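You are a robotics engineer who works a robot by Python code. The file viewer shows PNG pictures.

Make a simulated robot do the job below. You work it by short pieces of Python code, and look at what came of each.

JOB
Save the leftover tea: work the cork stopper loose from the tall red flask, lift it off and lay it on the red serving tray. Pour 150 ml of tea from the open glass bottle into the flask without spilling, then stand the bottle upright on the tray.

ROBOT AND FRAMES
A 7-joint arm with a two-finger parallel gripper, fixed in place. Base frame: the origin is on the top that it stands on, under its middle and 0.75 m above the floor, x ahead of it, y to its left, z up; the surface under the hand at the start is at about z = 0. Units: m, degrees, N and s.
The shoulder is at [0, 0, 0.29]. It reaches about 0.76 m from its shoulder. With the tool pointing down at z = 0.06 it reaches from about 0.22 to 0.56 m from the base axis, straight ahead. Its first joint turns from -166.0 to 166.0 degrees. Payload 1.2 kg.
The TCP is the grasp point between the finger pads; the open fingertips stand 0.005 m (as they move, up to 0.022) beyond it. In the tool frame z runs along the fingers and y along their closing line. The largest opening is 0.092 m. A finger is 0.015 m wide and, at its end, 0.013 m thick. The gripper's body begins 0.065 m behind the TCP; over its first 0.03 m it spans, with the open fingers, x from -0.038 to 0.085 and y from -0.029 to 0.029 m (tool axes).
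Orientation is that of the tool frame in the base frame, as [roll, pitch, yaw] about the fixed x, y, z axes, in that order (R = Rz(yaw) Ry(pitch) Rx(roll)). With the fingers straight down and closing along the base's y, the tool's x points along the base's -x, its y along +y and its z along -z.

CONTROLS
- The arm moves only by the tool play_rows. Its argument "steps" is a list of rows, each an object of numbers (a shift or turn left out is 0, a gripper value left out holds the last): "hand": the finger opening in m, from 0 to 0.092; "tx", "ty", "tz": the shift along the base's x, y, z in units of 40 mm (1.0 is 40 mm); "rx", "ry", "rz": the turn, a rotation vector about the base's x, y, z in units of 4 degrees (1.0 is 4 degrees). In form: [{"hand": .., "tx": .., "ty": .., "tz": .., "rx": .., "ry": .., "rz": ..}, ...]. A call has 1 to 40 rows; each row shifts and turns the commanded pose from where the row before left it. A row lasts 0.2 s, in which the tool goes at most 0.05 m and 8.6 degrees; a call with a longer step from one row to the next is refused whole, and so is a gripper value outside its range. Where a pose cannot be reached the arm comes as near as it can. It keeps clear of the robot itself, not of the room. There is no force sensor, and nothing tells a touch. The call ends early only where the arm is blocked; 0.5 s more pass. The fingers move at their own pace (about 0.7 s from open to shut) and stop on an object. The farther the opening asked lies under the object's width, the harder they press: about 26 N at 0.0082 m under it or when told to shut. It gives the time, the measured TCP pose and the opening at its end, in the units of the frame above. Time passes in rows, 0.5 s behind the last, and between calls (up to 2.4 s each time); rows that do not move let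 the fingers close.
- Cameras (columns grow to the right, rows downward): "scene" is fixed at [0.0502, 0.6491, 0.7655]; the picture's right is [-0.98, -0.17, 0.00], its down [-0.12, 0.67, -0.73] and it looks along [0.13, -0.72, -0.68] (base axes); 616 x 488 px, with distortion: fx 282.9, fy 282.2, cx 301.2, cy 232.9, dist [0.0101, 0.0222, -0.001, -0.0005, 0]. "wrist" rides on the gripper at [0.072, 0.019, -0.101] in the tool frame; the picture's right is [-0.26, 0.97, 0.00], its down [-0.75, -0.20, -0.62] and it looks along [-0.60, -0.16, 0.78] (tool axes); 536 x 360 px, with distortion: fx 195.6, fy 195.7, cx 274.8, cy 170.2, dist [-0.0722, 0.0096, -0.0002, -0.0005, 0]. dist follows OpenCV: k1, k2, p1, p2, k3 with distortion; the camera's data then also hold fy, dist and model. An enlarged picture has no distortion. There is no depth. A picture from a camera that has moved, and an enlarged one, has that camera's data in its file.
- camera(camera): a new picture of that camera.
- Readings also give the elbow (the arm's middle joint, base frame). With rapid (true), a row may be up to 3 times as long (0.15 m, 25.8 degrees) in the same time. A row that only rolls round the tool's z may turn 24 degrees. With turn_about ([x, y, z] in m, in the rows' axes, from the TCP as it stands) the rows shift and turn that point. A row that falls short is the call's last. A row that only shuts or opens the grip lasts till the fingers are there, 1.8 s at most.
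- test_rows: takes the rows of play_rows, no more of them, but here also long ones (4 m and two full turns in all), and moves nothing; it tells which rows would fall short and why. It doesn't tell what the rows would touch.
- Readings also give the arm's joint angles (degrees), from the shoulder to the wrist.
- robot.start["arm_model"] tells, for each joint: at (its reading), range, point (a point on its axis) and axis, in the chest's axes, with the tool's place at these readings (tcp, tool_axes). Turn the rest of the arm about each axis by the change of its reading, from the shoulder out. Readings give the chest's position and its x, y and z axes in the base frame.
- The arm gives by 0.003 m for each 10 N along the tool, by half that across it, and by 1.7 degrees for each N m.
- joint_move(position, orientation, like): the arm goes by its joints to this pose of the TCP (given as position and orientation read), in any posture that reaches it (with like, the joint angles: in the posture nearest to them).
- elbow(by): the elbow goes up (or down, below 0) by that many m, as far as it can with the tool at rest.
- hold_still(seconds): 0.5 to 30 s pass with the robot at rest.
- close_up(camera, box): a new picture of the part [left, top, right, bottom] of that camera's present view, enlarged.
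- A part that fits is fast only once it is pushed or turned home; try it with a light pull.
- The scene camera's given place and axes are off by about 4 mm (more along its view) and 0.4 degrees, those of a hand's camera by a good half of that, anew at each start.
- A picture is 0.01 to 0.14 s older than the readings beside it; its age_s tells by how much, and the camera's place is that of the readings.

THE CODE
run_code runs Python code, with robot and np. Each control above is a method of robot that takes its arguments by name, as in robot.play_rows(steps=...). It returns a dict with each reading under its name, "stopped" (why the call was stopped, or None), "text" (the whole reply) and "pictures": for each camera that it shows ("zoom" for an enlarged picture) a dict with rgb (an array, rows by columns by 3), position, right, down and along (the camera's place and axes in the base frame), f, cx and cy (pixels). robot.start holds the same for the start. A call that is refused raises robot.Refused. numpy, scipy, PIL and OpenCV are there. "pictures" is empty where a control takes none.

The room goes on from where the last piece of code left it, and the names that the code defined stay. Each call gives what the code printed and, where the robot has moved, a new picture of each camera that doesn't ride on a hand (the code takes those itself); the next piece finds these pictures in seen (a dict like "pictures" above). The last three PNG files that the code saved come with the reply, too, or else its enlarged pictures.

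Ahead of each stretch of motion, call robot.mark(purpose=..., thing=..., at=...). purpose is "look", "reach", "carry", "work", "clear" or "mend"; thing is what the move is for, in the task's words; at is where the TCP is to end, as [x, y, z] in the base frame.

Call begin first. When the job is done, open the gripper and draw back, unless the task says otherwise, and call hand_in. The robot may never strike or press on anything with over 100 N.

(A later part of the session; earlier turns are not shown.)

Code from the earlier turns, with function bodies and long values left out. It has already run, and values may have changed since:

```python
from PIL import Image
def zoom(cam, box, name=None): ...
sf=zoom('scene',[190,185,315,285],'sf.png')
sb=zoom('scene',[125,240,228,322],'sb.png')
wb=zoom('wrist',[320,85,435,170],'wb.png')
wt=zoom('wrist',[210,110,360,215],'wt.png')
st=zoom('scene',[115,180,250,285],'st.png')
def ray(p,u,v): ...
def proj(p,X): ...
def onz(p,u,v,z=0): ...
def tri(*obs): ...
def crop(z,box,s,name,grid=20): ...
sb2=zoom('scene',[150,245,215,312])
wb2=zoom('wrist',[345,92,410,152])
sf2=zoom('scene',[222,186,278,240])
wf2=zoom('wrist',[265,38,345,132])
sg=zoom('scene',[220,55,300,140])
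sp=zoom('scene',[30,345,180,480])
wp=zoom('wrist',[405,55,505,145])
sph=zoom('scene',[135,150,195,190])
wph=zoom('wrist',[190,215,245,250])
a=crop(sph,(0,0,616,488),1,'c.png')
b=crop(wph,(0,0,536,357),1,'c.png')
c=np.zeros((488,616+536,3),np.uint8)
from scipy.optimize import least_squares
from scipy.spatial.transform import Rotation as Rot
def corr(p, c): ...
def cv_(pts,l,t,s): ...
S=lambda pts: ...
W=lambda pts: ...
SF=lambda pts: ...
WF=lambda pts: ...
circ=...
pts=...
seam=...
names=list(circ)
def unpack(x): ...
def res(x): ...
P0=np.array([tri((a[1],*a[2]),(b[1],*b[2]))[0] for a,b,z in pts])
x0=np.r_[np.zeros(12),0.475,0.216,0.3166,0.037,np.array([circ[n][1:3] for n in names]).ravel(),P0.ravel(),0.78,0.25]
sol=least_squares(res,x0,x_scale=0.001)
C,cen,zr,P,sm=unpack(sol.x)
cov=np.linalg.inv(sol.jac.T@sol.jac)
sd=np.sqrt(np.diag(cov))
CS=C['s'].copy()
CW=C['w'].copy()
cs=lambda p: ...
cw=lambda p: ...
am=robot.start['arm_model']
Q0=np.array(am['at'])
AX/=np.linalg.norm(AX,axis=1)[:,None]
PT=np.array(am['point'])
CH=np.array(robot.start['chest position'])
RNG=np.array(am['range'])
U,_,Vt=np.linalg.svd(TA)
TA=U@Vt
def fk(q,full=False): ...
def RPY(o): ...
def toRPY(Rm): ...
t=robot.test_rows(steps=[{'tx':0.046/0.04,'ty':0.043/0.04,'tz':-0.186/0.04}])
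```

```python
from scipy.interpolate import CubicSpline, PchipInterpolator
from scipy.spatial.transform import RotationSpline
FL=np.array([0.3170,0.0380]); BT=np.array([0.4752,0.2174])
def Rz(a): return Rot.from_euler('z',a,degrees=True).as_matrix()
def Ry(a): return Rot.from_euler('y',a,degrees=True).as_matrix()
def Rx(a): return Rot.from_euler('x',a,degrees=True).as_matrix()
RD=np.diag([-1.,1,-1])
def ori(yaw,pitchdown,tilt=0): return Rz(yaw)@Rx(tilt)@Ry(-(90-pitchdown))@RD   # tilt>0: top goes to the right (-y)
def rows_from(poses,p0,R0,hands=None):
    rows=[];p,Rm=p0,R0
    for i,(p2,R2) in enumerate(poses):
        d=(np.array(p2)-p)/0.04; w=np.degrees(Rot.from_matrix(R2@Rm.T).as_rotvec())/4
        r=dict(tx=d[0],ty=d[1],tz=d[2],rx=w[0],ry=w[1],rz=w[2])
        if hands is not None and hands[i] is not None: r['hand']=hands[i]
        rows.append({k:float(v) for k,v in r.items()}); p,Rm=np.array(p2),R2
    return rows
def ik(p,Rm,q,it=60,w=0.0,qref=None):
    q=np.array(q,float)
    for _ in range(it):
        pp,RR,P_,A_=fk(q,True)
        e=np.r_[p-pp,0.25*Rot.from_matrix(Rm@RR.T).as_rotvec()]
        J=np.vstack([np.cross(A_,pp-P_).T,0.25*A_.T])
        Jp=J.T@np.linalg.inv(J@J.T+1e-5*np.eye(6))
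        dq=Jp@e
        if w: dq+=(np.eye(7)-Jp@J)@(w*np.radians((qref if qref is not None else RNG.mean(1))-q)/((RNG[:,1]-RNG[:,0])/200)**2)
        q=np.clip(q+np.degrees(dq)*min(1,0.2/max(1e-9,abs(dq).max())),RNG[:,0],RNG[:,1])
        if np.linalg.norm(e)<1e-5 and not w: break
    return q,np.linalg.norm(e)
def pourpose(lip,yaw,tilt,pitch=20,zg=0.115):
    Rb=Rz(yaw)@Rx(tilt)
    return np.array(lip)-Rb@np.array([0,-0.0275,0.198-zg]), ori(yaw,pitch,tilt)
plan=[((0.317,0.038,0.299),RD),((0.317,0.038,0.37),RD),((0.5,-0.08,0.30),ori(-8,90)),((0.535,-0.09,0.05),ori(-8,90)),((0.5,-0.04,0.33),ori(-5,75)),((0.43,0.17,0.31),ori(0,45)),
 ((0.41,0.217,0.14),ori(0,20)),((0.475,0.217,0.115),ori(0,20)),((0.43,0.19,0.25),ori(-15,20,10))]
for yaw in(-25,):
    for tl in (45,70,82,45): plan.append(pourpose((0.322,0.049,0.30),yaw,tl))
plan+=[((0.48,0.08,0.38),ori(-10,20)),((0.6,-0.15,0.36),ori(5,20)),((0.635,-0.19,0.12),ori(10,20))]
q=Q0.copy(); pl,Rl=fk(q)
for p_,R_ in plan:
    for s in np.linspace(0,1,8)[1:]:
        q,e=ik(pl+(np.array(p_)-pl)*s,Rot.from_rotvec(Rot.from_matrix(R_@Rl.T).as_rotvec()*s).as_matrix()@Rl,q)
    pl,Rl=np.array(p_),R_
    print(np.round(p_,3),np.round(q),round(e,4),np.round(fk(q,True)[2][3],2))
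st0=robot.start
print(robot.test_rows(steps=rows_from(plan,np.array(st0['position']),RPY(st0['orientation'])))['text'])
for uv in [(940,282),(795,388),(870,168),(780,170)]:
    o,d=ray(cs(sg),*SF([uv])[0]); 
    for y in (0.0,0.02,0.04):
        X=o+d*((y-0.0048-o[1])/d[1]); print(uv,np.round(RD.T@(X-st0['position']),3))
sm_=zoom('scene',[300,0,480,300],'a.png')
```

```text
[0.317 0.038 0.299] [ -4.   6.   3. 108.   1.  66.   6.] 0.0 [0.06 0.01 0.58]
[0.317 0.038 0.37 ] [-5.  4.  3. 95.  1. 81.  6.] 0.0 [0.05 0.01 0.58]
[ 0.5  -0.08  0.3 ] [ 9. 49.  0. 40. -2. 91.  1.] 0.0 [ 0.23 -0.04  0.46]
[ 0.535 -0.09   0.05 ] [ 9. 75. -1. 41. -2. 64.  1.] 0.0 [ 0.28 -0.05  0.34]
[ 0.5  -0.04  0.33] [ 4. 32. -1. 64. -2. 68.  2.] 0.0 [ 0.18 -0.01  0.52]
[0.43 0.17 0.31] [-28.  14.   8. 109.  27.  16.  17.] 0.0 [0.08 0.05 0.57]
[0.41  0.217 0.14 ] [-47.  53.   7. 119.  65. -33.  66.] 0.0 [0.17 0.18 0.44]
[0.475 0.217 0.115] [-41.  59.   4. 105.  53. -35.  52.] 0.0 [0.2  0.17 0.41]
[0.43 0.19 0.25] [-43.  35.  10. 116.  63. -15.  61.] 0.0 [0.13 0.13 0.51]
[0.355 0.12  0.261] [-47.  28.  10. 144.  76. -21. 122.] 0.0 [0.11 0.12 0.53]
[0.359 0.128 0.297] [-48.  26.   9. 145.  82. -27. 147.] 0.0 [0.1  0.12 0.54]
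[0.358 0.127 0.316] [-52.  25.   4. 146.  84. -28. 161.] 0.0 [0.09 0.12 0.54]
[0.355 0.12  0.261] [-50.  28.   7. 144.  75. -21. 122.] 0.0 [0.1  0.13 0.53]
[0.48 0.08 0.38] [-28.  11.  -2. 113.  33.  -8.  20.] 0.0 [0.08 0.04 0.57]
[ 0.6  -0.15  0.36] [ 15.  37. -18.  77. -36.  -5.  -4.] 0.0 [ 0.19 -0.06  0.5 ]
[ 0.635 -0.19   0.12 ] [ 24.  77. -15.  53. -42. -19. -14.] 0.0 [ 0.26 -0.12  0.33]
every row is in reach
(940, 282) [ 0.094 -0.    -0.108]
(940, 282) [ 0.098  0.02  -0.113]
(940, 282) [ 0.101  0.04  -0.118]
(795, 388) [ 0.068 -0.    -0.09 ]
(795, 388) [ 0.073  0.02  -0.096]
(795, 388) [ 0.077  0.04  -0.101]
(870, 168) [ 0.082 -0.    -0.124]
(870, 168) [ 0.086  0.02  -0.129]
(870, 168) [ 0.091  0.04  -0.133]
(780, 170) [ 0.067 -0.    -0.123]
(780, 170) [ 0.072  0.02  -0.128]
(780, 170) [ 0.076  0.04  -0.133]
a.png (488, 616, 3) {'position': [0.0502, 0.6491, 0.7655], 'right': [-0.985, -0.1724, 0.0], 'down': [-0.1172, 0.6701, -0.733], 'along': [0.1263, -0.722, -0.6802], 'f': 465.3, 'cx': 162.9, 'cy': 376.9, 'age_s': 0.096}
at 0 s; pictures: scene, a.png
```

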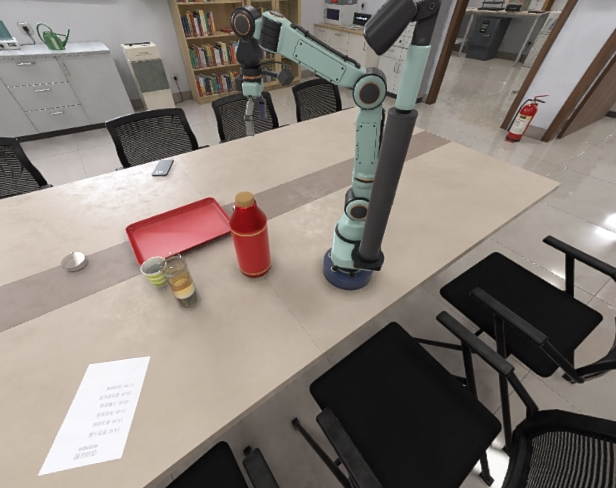

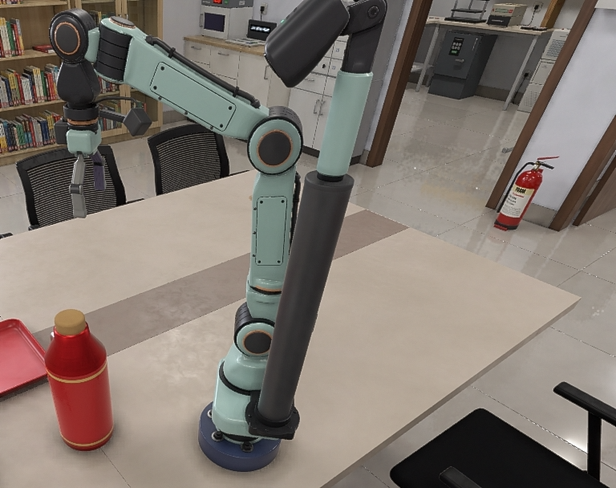

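```python
def margin(q): return np.minimum(q-RNG[:,0],RNG[:,1]-q)
for pitch in (10,20,30):
  for side in (1,):
    for yaw in (-30,-40,-50,-60,-70):
        out=[]
        q=np.array([-43,35,10,116,63,-15,61.])
        for tl in (40,60,72,82):
            lip=np.r_[FL+0.012*(Rz(yaw)@[0,1,0])[:2],0.30]
            p_,R_=pourpose(lip,yaw,tl,pitch)
            q,e=ik(p_,R_,q,it=60,w=0.1); q,e=ik(p_,R_,q)
            if tl in(40,82): out.append((np.round(q).astype(int).tolist(),round(e,3),np.round(fk(q,True)[2][3],2).tolist()))
        print(pitch,yaw,out)
```

```text
10 -30 [([-89, 47, -41, 136, 53, -5, 125], np.float64(0.0), [0.02, 0.23, 0.47]), ([-96, 42, -51, 135, 55, -8, 159], np.float64(0.0), [0.0, 0.21, 0.5])]
10 -40 [([-85, 49, -40, 127, 54, 6, 121], np.float64(0.0), [0.04, 0.23, 0.47]), ([-90, 44, -47, 127, 57, 3, 155], np.float64(0.0), [0.02, 0.22, 0.49])]
10 -50 [([-81, 52, -40, 118, 55, 17, 117], np.float64(0.0), [0.06, 0.24, 0.45]), ([-85, 48, -46, 117, 59, 13, 151], np.float64(0.0), [0.04, 0.23, 0.47])]
10 -60 [([-77, 56, -42, 109, 56, 28, 113], np.float64(0.0), [0.08, 0.24, 0.43]), ([-80, 52, -47, 108, 60, 23, 146], np.float64(0.0), [0.06, 0.23, 0.45])]
10 -70 [([-73, 61, -45, 100, 56, 39, 109], np.float64(0.0), [0.1, 0.25, 0.41]), ([-75, 58, -50, 99, 61, 34, 141], np.float64(0.0), [0.09, 0.24, 0.43])]
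20 -30 [([-80, 33, -32, 140, 54, -14, 117], np.float64(0.0), [0.04, 0.17, 0.52]), ([-96, 38, -53, 142, 52, -23, 159], np.float64(0.0), [0.0, 0.19, 0.51])]
20 -40 [([-79, 37, -33, 132, 54, -2, 115], np.float64(0.0), [0.05, 0.19, 0.51]), ([-90, 38, -47, 134, 56, -11, 156], np.float64(0.0), [0.02, 0.2, 0.51])]
20 -50 [([-77, 41, -34, 124, 54, 9, 114], np.float64(0.0), [0.06, 0.2, 0.49]), ([-85, 42, -45, 126, 57, 0, 153], np.float64(0.0), [0.04, 0.21, 0.49])]
20 -60 [([-74, 45, -36, 115, 54, 19, 112], np.float64(0.0), [0.08, 0.21, 0.48]), ([-81, 46, -45, 118, 58, 10, 150], np.float64(0.0), [0.05, 0.22, 0.48])]
20 -70 [([-71, 50, -39, 107, 54, 30, 110], np.float64(0.0), [0.09, 0.22, 0.46]), ([-77, 50, -46, 109, 59, 21, 146], np.float64(0.0), [0.07, 0.23, 0.46])]
30 -30 [([-61, 20, -14, 143, 52, -20, 105], np.float64(0.0), [0.07, 0.11, 0.55]), ([-87, 29, -46, 147, 56, -39, 156], np.float64(0.007), [0.03, 0.16, 0.54])]
30 -40 [([-65, 25, -19, 136, 53, -9, 107], np.float64(0.0), [0.07, 0.13, 0.54]), ([-85, 31, -44, 141, 57, -26, 155], np.float64(0.0), [0.03, 0.17, 0.53])]
30 -50 [([-67, 29, -24, 128, 53, 1, 109], np.float64(0.0), [0.07, 0.15, 0.53]), ([-83, 35, -43, 134, 57, -14, 154], np.float64(0.0), [0.04, 0.18, 0.52])]
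30 -60 [([-68, 34, -28, 121, 53, 11, 109], np.float64(0.0), [0.08, 0.17, 0.52]), ([-81, 39, -43, 126, 57, -3, 152], np.float64(0.0), [0.05, 0.19, 0.5])]
30 -70 [([-67, 40, -32, 113, 53, 22, 110], np.float64(0.0), [0.09, 0.18, 0.5]), ([-78, 43, -44, 119, 58, 8, 150], np.float64(0.0), [0.06, 0.21, 0.49])]
at 0 s; pictures: none, as the robot has not moved
```

```python
CMD={'p':np.array(st0['position']),'R':RPY(st0['orientation'])}
LAST={}
def show(r):
    print({k:r[k] for k in ('stopped','time','position','orientation','finger_gap','joint angles','elbow') if k in r})
    print('err mm',np.round((np.array(r['position'])-CMD['p'])*1000,1),'deg',np.round(np.degrees(Rot.from_matrix(RPY(r['orientation'])@CMD['R'].T).as_rotvec()),2))
def play(poses,hands=None):
    rows=rows_from(poses,CMD['p'],CMD['R'],hands)
    r=robot.play_rows(steps=rows)
    CMD['p'],CMD['R']=np.array(poses[-1][0]),poses[-1][1]
    LAST.clear(); LAST.update(r); show(r)
    if r['stopped']: print(r['text'])
    return r
def ease(n,a=0.3):
    t=np.linspace(0,1,2001); v=np.minimum(1,np.minimum(t,1-t)/a); v=v*v*(3-2*v); s=np.cumsum(v); s=(s-s[0])/(s[-1]-s[0])
    return np.interp(np.arange(1,n+1)/n,t,s)
def path(wps,n,a=0.3,L=0.25,start=None):
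    w=[start or (CMD['p'],CMD['R'])]+list(wps)
    P=np.array([x[0] for x in w],float); Rs=Rot.from_matrix([x[1] for x in w])
    rv=(Rs*Rs[0].inv()).as_rotvec()
    d=np.sqrt(np.sum(np.diff(P,axis=0)**2,1)+(L*(Rs[1:]*Rs[:-1].inv()).magnitude())**2)
    u=np.r_[0,np.cumsum(d)]; u/=u[-1]
    f=PchipInterpolator(u,np.c_[P,rv]); s=ease(n,a); Y=f(s)
    return [(y[:3],(Rot.from_rotvec(y[3:])*Rs[0]).as_matrix()) for y in Y]
robot.mark(purpose='reach',thing='cork stopper',at=[0.317,0.038,0.299])
ps=path([((0.308,0.030,0.40),RD),((0.317,0.038,0.335),RD)],8)
r=play(ps,[0.072]+[None]*7)
w1=robot.camera(camera='wrist')['pictures']['wrist']
wz=zoom('wrist',[150,60,400,260]); crop(wz,(0,0,536,357),2,'a.png')
sz=zoom('scene',[205,135,290,225]); crop(sz,(60,0,560,488),2,'b.png')
```

```text
{'stopped': None, 'time': 2.2, 'position': [0.3177, 0.037, 0.3352], 'orientation': [179.9, 0.0, -180.0], 'finger_gap': 0.072, 'joint angles': [-4.9, 4.5, 2.2, 101.3, 0.7, 74.2, 6.5], 'elbow': [0.0521, 0.0053, 0.5773]}
err mm [ 0.7 -1.   0.2] deg [0.1 0.  0. ]
None (357, 536, 3) {'position': [0.246, 0.0593, 0.4365], 'right': [0.2636, 0.9646, 0.0007], 'down': [0.754, -0.2064, 0.6237], 'along': [0.6018, -0.1639, -0.7817], 'f': 332.3, 'cx': 267.1, 'cy': 197.4, 'age_s': 0.044}
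None (488, 616, 3) {'position': [0.0502, 0.6491, 0.7655], 'right': [-0.985, -0.1724, 0.0], 'down': [-0.1172, 0.6701, -0.733], 'along': [0.1263, -0.722, -0.6802], 'f': 1531.8, 'cx': 598.1, 'cy': 530.2, 'age_s': 0.107}
at 2 s; pictures: scene, a.png, b.png
```

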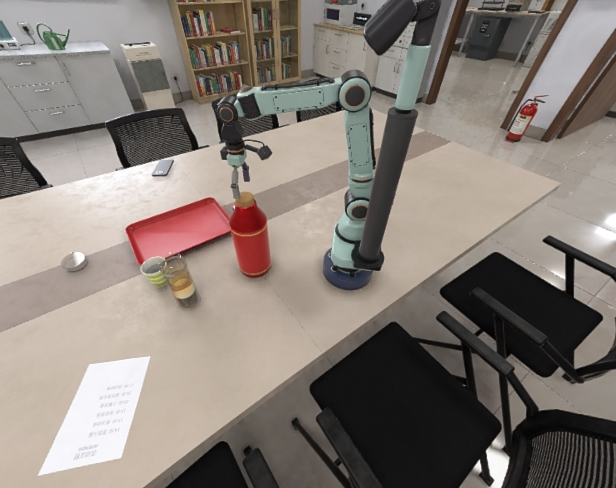

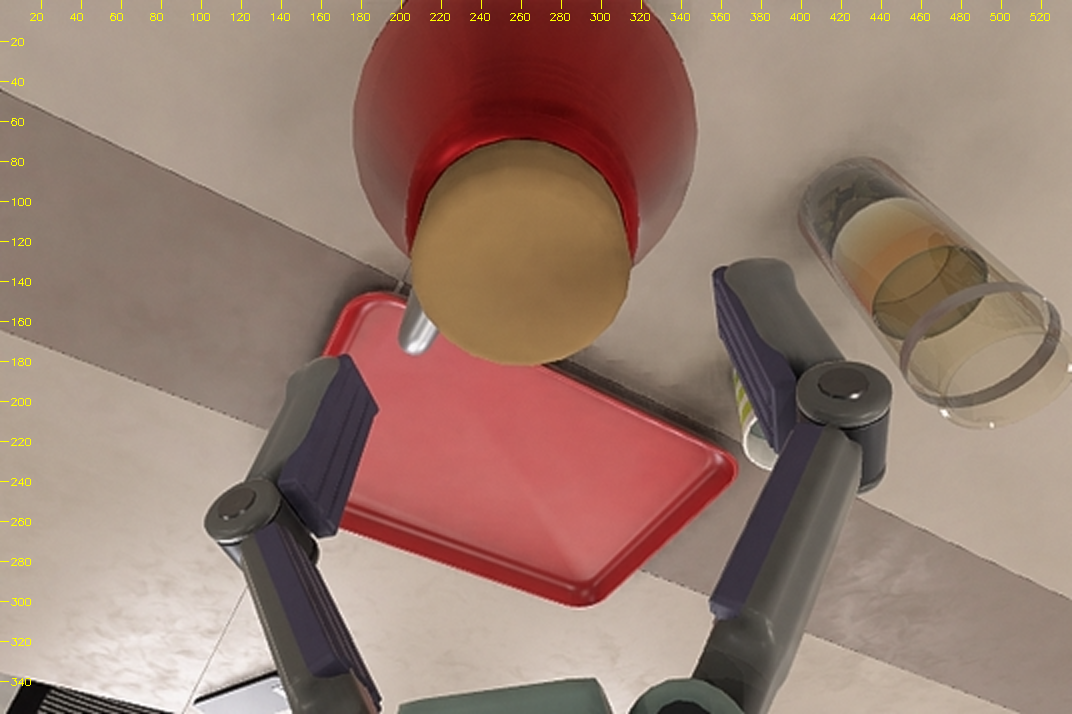

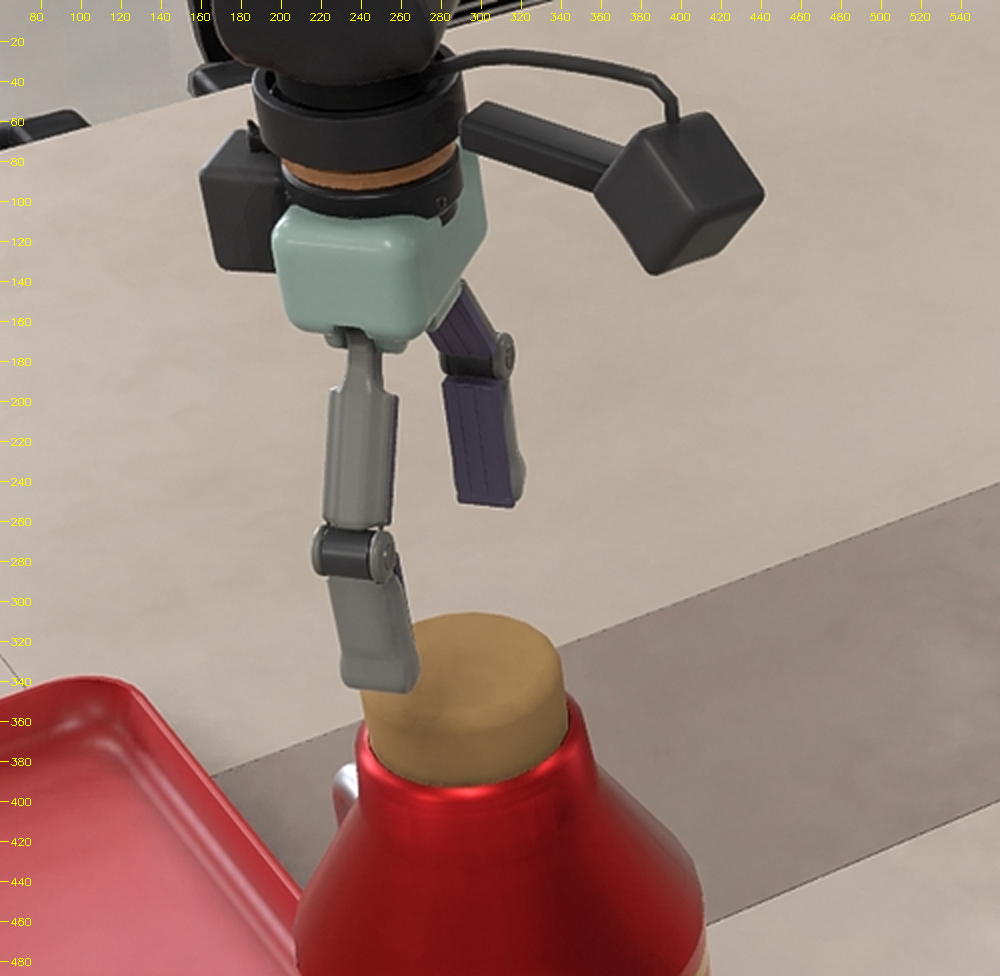

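```python
W2=lambda pts:cv_(pts,0,0,2); S2=lambda pts:cv_(pts,60,0,2)
tcp=np.array(r['position'])
for a,b in [((348,355),(514,507)),((378,410),(458,501))]:
    for nm,(pw,ps_) in dict(raw=(wz,sz),cor=(cw(wz),cs(sz))).items():
        X,e=tri((pw,*W2([a])[0]),(ps_,*S2([b])[0])); print(nm,np.round(X-tcp,4),e)
for nm,pw in dict(raw=wz,cor=cw(wz)).items():
    for uv,y in [((348,355),-0.036),((378,410),-0.036),((713,270),0.036),((722,332),0.036)]:
        o,d=ray(pw,*W2([uv])[0]); X=o+d*((tcp[1]+y-o[1])/d[1]); print(nm,uv,np.round(X-tcp,4))
def fitc(pic,uv,z):
    P=np.array([onz(pic,u,v,z)[:2] for u,v in uv]); s=least_squares(lambda x:np.linalg.norm(P-x[:2],axis=1)-x[2],np.r_[P.mean(0),0.02]); return np.round(s.x,4),round(float(np.abs(s.fun).max()),4)
top=W2([(412,262),(425,312),(468,353),(520,365),(580,351),(618,315),(631,270)])
base=W2([(440,176),(478,148),(520,139),(560,145),(595,170)])
for nm,pw in dict(raw=wz,cor=cw(wz)).items():
    print(nm,fitc(pw,top,0.2965),fitc(pw,base,0.278))
```

```text
raw [-0.0074 -0.0332 -0.0057] [0.0013, 0.0013]
cor [-0.0089 -0.0322 -0.0102] [0.0007, 0.0007]
raw [ 0.008  -0.0338 -0.0063] [0.0015, 0.0015]
cor [ 0.0064 -0.0326 -0.0106] [0.0009, 0.0009]
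raw (348, 355) [-0.0054 -0.036  -0.0118]
raw (378, 410) [ 0.01   -0.036  -0.0117]
raw (713, 270) [-0.0172  0.036   0.0088]
raw (722, 332) [-0.0066  0.036   0.0106]
cor (348, 355) [-0.0051 -0.036  -0.018 ]
cor (378, 410) [ 0.0106 -0.036  -0.0179]
cor (713, 270) [-0.0222  0.036   0.0115]
cor (722, 332) [-0.0124  0.036   0.0131]
raw (array([0.3184, 0.0363, 0.0257]), 0.0002) (array([0.3179, 0.0361, 0.0257]), 0.0003)
cor (array([0.3155, 0.0381, 0.025 ]), 0.0002) (array([0.3152, 0.0379, 0.025 ]), 0.0003)
at 2 s; pictures: none, as the robot has not moved
```

```python
wl=zoom('wrist',[200,140,250,200]); wr=zoom('wrist',[320,115,375,175])
a=crop(wl,(0,0,536,357),1,'c.png',40); b=crop(wr,(0,0,536,357),1,'c.png',40)
Image.fromarray(np.hstack([a,b])).save('c.png')
wb3=zoom('wrist',[335,115,435,200]); crop(wb3,(0,0,536,357),2.2,'b.png')
```

```text
None (357, 536, 3) {'position': [0.246, 0.0593, 0.4365], 'right': [0.2636, 0.9646, 0.0007], 'down': [0.754, -0.2064, 0.6237], 'along': [0.6018, -0.1639, -0.7817], 'f': 1152.1, 'cx': 564.1, 'cy': 179.8, 'age_s': 0.044}
None (357, 536, 3) {'position': [0.246, 0.0593, 0.4365], 'right': [0.2636, 0.9646, 0.0007], 'down': [0.754, -0.2064, 0.6237], 'along': [0.6018, -0.1639, -0.7817], 'f': 1137.2, 'cx': -162.9, 'cy': 328.9, 'age_s': 0.044}
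None (357, 536, 3) {'position': [0.246, 0.0593, 0.4365], 'right': [0.2636, 0.9646, 0.0007], 'down': [0.754, -0.2064, 0.6237], 'along': [0.6018, -0.1639, -0.7817], 'f': 778.2, 'cx': -190.2, 'cy': 232.2, 'age_s': 0.044}
at 2 s; pictures: c.png, b.png
```

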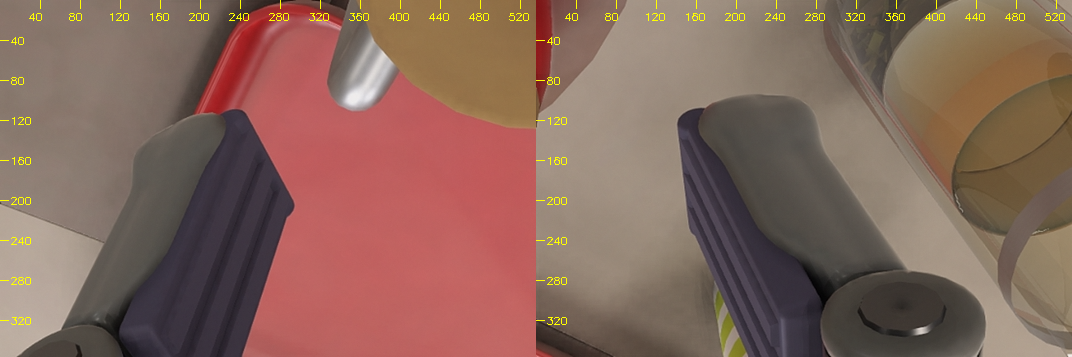

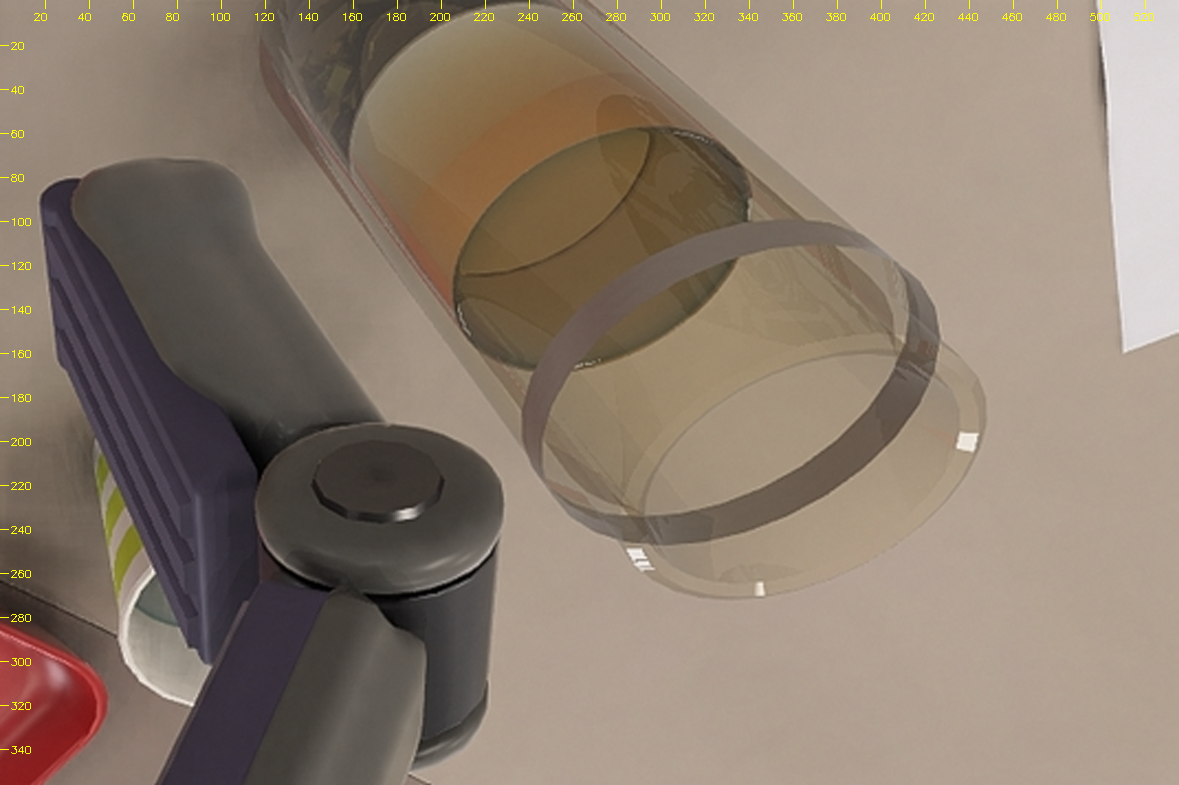

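```python
circ['tea'][3].append(('w',wb3,W([(454,285),(480,220),(540,168),(610,135),(670,127),(725,148),(751,195),(680,320),(600,364),(550,371),(490,352)])))
circ['ringb'][3].append(('w',wb3,W([(524,400),(570,330),(660,260),(740,226),(800,220),(640,516),(720,506),(800,465),(870,402)])))
circ['ringt'][3].append(('w',wb3,W([(541,430),(590,352),(680,285),(760,251),(830,245),(670,544),(750,531),(840,481),(910,407)])))
circ['lipo'][3].append(('w',wb3,W([(986,410),(955,490),(880,555),(790,591),(730,598),(670,585)])))
circ['lipi'][3].append(('w',wb3,W([(644,500),(680,435),(760,378),(840,353),(880,352),(960,410),(930,487),(860,545),(730,581)])))
circ['corkt'][3].append(('w',wz,top)); circ['corkb'][3].append(('w',wz,base))
R1=RPY(r['orientation']); tcp1=np.array(r['position'])
tips=[('w',wl,(243,112),(1,-1)),('w',wl,(294,207),(-1,-1)),('w',wr,(678-536,117),(1,1)),('w',wr,(689-536,230),(-1,1)),('s',sz,S2([(514,507)])[0],(1,-1)),('s',sz,S2([(458,502)])[0],(-1,-1))]
def res2(x):
    r_=list(res(x[:-3])); C=unpack(x[:-3])[0]; hw,h,tz=x[-3:]
    for c,pic,uv,(sx,sy) in tips:
        X=tcp1+R1@[sx*hw,sy*h,tz]; d=np.linalg.norm(X-pic['position'])
        r_+=list((proj(corr(pic,C[c]),X)[0]-uv)/pic['f']*d/(0.0003 if c=='w' else 0.0007))
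    r_+=[(hw-0.0072)/0.0005,(h-0.036)/0.001]
    return np.array(r_)
sol2=least_squares(res2,np.r_[sol.x,0.0075,0.036,0.01],x_scale=0.001)
C,cen,zr,P,sm=unpack(sol2.x[:-3])
print('cost',sol2.cost,len(sol2.fun)); print({k:(np.round(v[:3]*1000,1),np.round(np.degrees(v[3:]),2)) for k,v in C.items()}); print(cen, sol2.x[-3:])
for n,v in zip(names,zr): print(n,np.round(v,4))
print(np.round(sol2.fun[-16:],1))
CS=C['s'].copy(); CW=C['w'].copy()
```

```text
cost 78.33785632103876 257
{'s': (array([ 0.7,  2.4, -1.3]), array([ 0.03,  0.2 , -0.1 ])), 'w': (array([-2.1, -0.5, -0.8]), array([-0.01, -0.02, -0.06]))}
{'b': array([0.47540712, 0.21479422]), 'f': array([0.31702422, 0.03454758])} [0.00752305 0.03665407 0.0092603 ]
tea [0.1237 0.029 ]
bot [0.0024 0.0326]
ringb [0.1696 0.0336]
ringt [0.1778 0.0333]
lipo [0.1993 0.0288]
lipi [0.1983 0.0254]
corkt [0.2971 0.0256]
corkb [0.2787 0.0261]
sh [0.2114 0.0567]
fbot [0.0006 0.0534]
[-0.4  3.4 -0.1 -0.1  0.1 -0.2 -0.6  0.1  0.3 -0.3 -0.3 -0.4 -0.  -0.6
  0.6  0.7]
at 2 s; pictures: none, as the robot has not moved
```

```python
FL=cen['f'].copy(); BT=cen['b'].copy()
pc=np.array([0.3168,0.0352,0.300])
robot.mark(purpose='reach',thing='cork stopper',at=pc.tolist())
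ps=path([(pc,RD)],4,a=0.4)
r=play(ps+[ps[-1]],[None,None,0.066,None,0.036])
sA=zoom('scene',[205,150,305,290]); crop(sA,(60,0,560,488),2,'b.png')
wA=zoom('wrist',[150,60,400,260]); crop(wA,(0,0,536,357),2,'a.png')
```

```text
{'stopped': None, 'time': 4.1, 'position': [0.3172, 0.0359, 0.302], 'orientation': [179.9, 0.0, -180.0], 'finger_gap': 0.0499, 'joint angles': [-4.7, 5.9, 1.9, 107.2, 0.5, 66.9, 6.1], 'elbow': [0.0591, 0.0062, 0.5762]}
err mm [0.4 0.7 2. ] deg [0.1 0.  0. ]
None (488, 616, 3) {'position': [0.0502, 0.6491, 0.7655], 'right': [-0.985, -0.1724, 0.0], 'down': [-0.1172, 0.6701, -0.733], 'along': [0.1263, -0.722, -0.6802], 'f': 983.8, 'cx': 468.2, 'cy': 288.3, 'age_s': 0.094}
None (357, 536, 3) {'position': [0.2458, 0.0567, 0.4039], 'right': [0.2645, 0.9644, 0.0012], 'down': [0.7521, -0.2071, 0.6257], 'along': [0.6037, -0.1646, -0.7801], 'f': 332.3, 'cx': 267.1, 'cy': 197.4, 'age_s': 0.03}
at 4 s; pictures: scene, b.png, a.png
```

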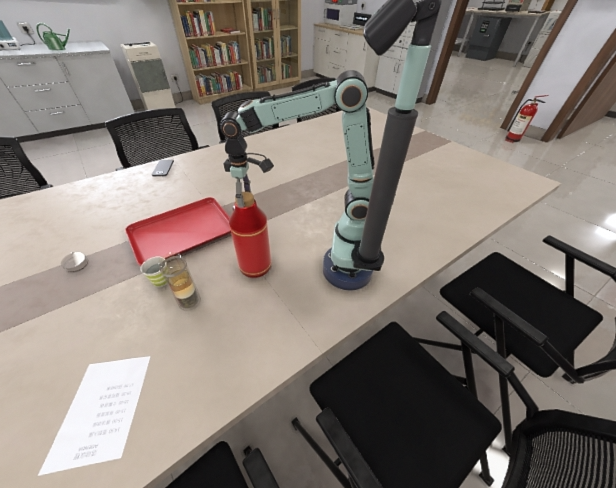

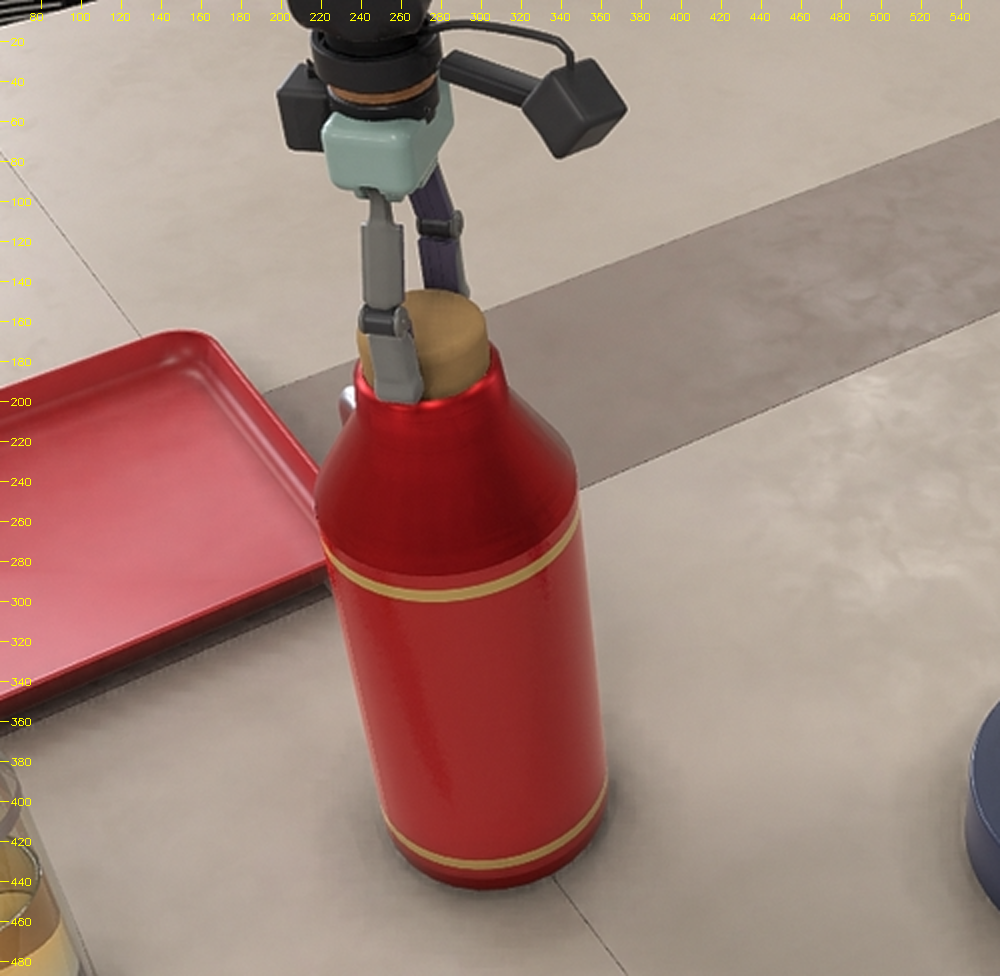

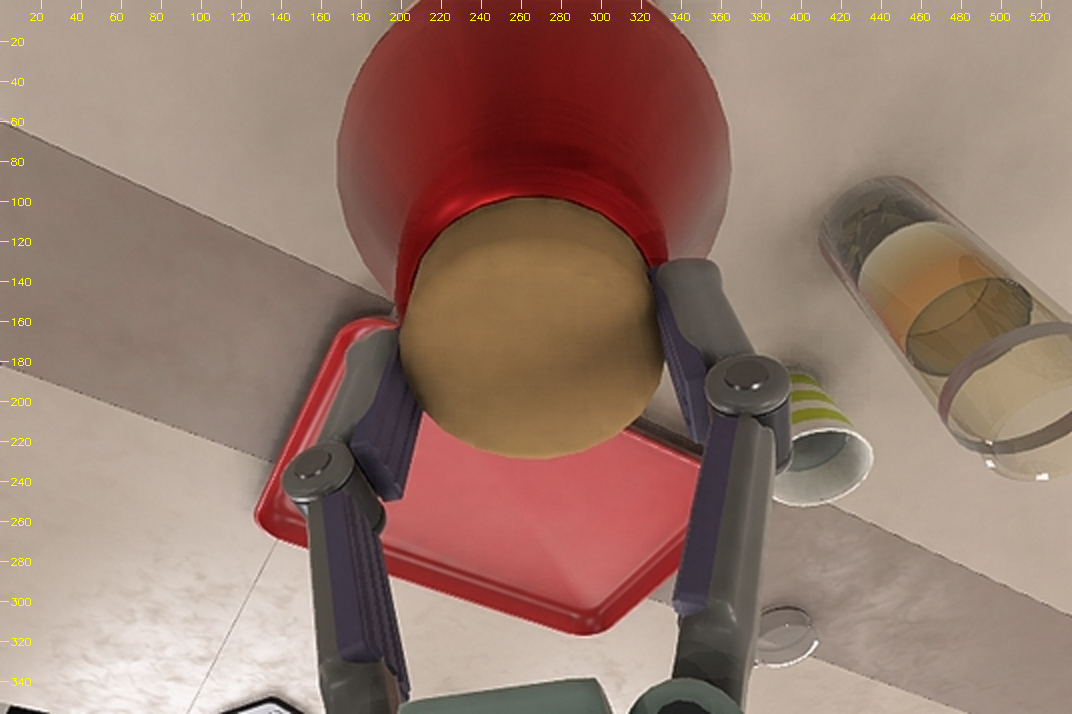

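```python
robot.mark(purpose='work',thing='cork stopper',at=[0.317,0.0355,0.304])
ps=path([(np.array([0.317,0.0355,0.304]),ori(15,90))],4,a=0.4)
r=play(ps)
sB=zoom('scene',[205,150,305,290])
def side(a,b,box,s,name):
    Image.fromarray(np.hstack([crop(a,box,s,'t.png'),crop(b,box,s,'t.png')])).save(name)
    import os; os.remove('t.png')
side(sA,sB,(190,100,390,470),2.8,'b.png')
wB=zoom('wrist',[150,60,400,260]); crop(wB,(0,0,536,357),2,'a.png')
```

```text
{'stopped': None, 'time': 5.4, 'position': [0.3184, 0.0354, 0.3048], 'orientation': [180.0, 0.0, -164.9], 'finger_gap': 0.0499, 'joint angles': [-5.5, 5.7, 0.9, 106.6, 0.1, 67.7, -8.7], 'elbow': [0.0584, 0.0063, 0.5761]}
err mm [ 1.4 -0.1  0.8] deg [0.  0.  0.1]
None (488, 616, 3) {'position': [0.0502, 0.6491, 0.7655], 'right': [-0.985, -0.1724, 0.0], 'down': [-0.1172, 0.6701, -0.733], 'along': [0.1263, -0.722, -0.6802], 'f': 983.8, 'cx': 468.2, 'cy': 288.3, 'age_s': 0.083}
None (357, 536, 3) {'position': [0.2431, 0.0357, 0.4081], 'right': [0.0039, 1.0, 0.001], 'down': [0.7808, -0.0036, 0.6248], 'along': [0.6248, -0.0016, -0.7808], 'f': 332.3, 'cx': 267.1, 'cy': 197.4, 'age_s': 0.053}
at 5 s; pictures: scene, b.png, a.png
```

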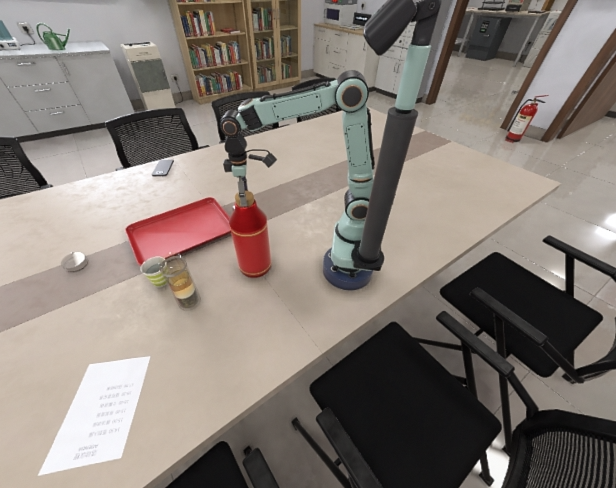

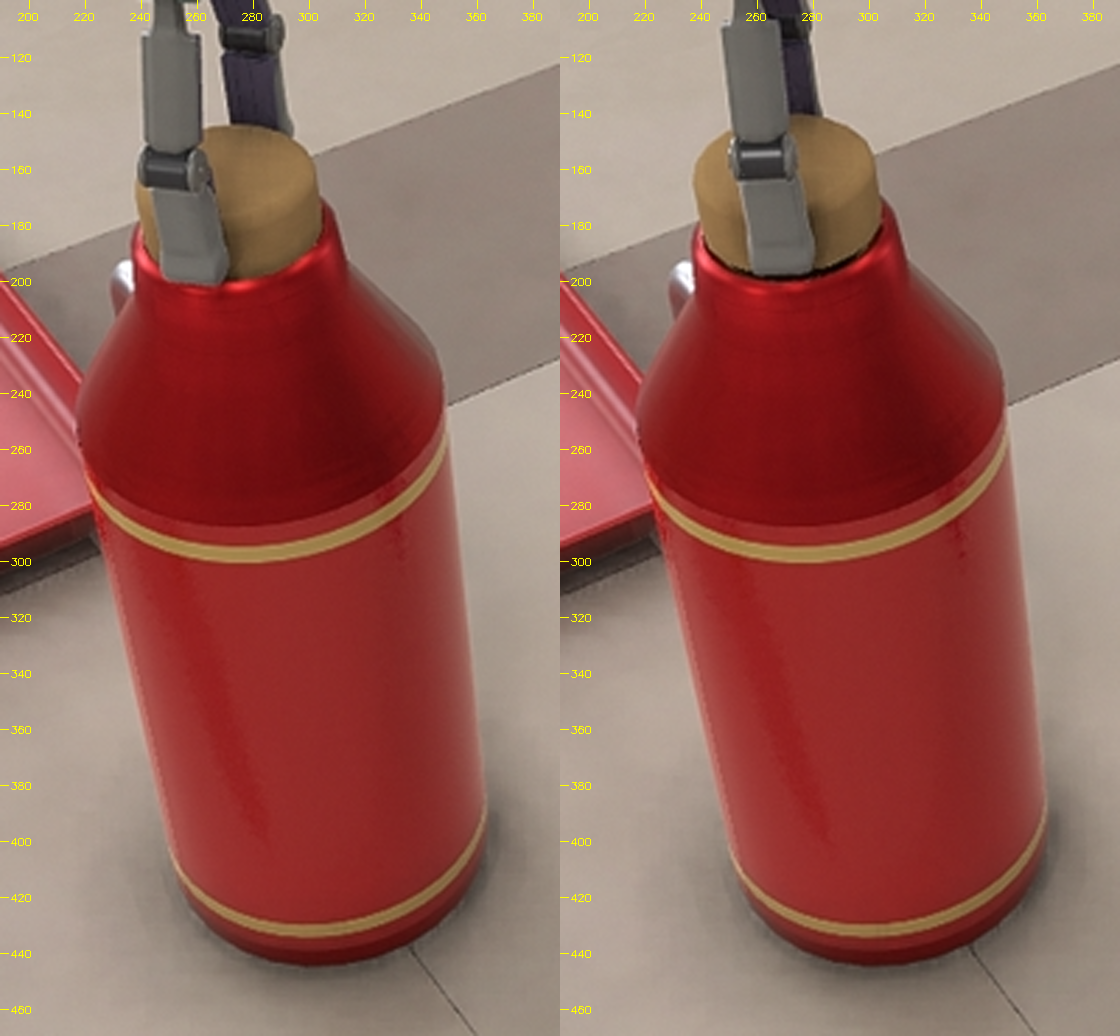

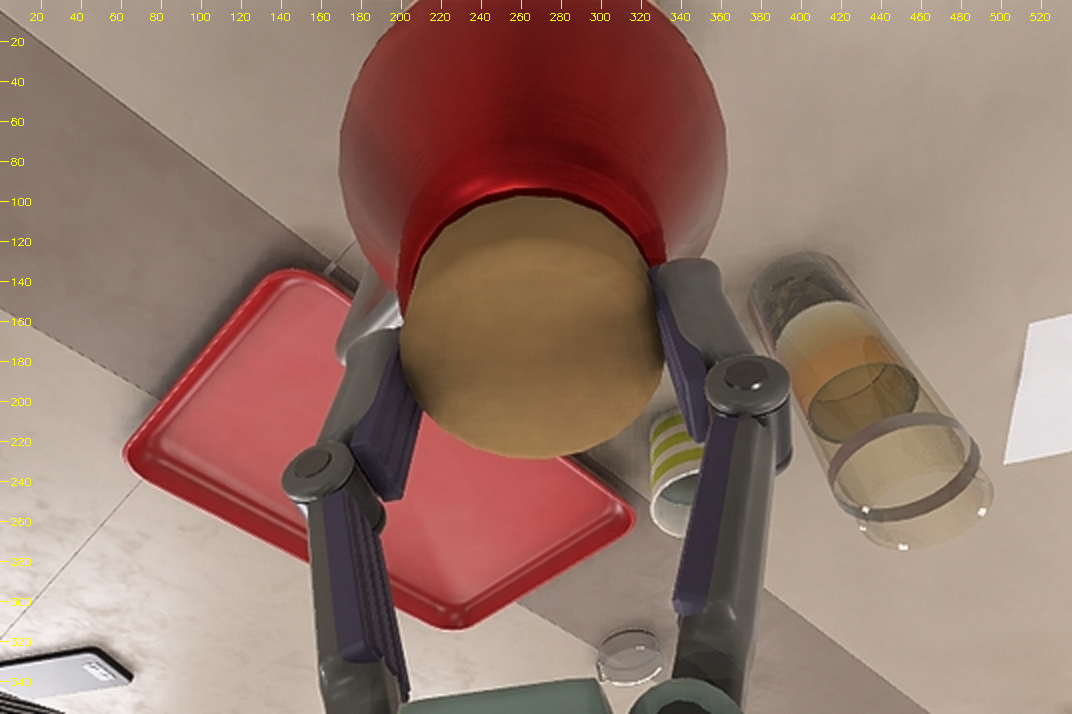

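```python
robot.mark(purpose='work',thing='cork stopper',at=[0.3166,0.0354,0.314])
ps=path([(np.array([0.3166,0.0354,0.314]),ori(0,90))],4,a=0.4)
r=play(ps)
sC=zoom('scene',[205,150,305,290])
side(sA,sC,(190,100,390,470),2.8,'b.png')
```

```text
{'stopped': None, 'time': 6.6, 'position': [0.3185, 0.0351, 0.3155], 'orientation': [-180.0, 0.0, 180.0], 'finger_gap': 0.0499, 'joint angles': [-4.6, 5.1, 2.0, 105.0, 0.5, 69.8, 6.1], 'elbow': [0.0571, 0.0063, 0.5745]}
err mm [ 1.9 -0.3  1.5] deg [-0.  0. -0.]
None (488, 616, 3) {'position': [0.0502, 0.6491, 0.7655], 'right': [-0.985, -0.1724, 0.0], 'down': [-0.1172, 0.6701, -0.733], 'along': [0.1263, -0.722, -0.6802], 'f': 983.8, 'cx': 468.2, 'cy': 288.3, 'age_s': 0.089}
at 7 s; pictures: scene, b.png
```

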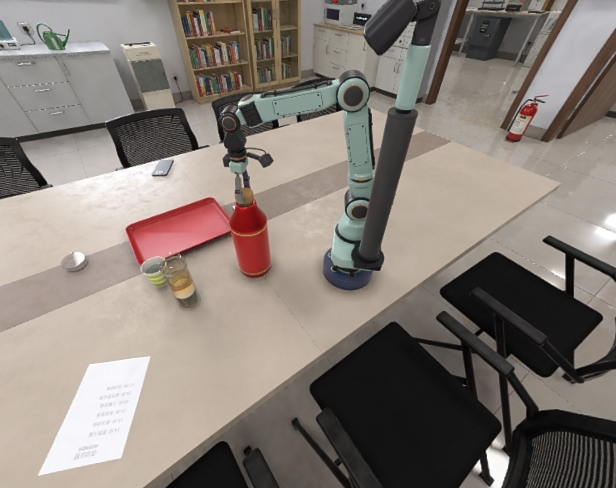

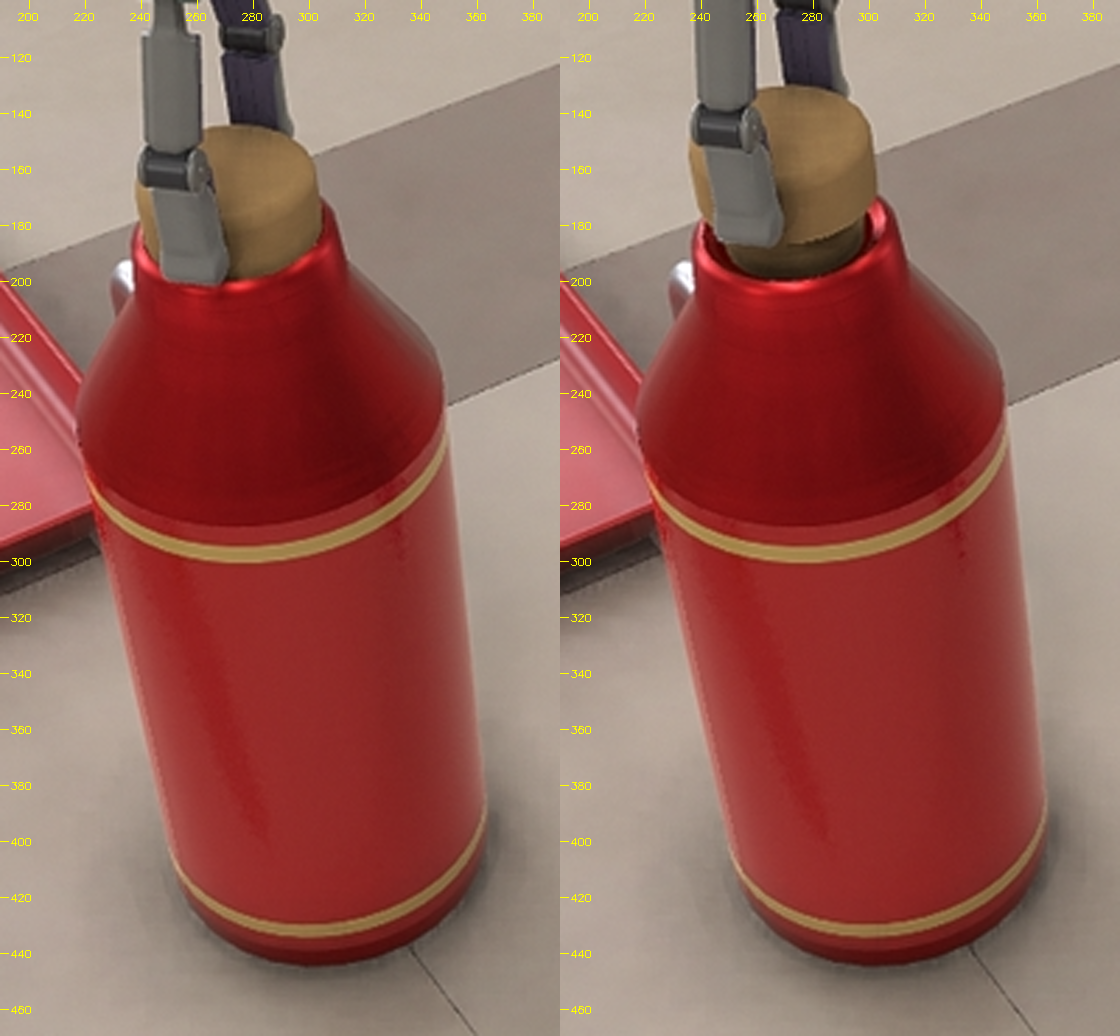

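```python
robot.mark(purpose='carry',thing='cork stopper',at=[0.532,-0.105,0.05])
ps=path([((0.3166,0.0354,0.345),ori(0,90)),((0.325,0.030,0.375),ori(0,90)),((0.40,-0.03,0.37),ori(0,90)),((0.505,-0.095,0.27),ori(0,90)),((0.532,-0.105,0.11),ori(0,90))],18,a=0.3)
print(max(np.linalg.norm(np.diff([p_[0] for p_ in ps],axis=0),axis=1)))
print(robot.test_rows(steps=rows_from(ps+[((0.532,-0.105,0.04),RD)],CMD['p'],CMD['R']))['text'])
r=play(ps)
sD=zoom('scene',[170,150,280,240]); crop(sD,(0,0,616,488),1.8,'b.png')
wD=zoom('wrist',[120,20,420,260]); crop(wD,(0,0,536,357),2,'a.png')
```

```text
0.042739047777178206
every row is in reach
{'stopped': None, 'time': 10.5, 'position': [0.5328, -0.1038, 0.1116], 'orientation': [-180.0, 0.0, 180.0], 'finger_gap': 0.0499, 'joint angles': [10.9, 67.6, -2.1, 42.6, -5.5, 69.7, -6.5], 'elbow': [0.2748, -0.0526, 0.3722]}
err mm [0.8 1.2 1.6] deg [-0.  0. -0.]
None (488, 616, 3) {'position': [0.0502, 0.6491, 0.7655], 'right': [-0.985, -0.1724, 0.0], 'down': [-0.1172, 0.6701, -0.733], 'along': [0.1263, -0.722, -0.6802], 'f': 1531.8, 'cx': 719.1, 'cy': 449.0, 'age_s': 0.125}
None (357, 536, 3) {'position': [0.4605, -0.0837, 0.2138], 'right': [0.2607, 0.9654, 0.0008], 'down': [0.7545, -0.2042, 0.6237], 'along': [0.6023, -0.1619, -0.7817], 'f': 269.7, 'cx': 275.2, 'cy': 225.6, 'age_s': 0.029}
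at 11 s; pictures: scene, b.png, a.png
```

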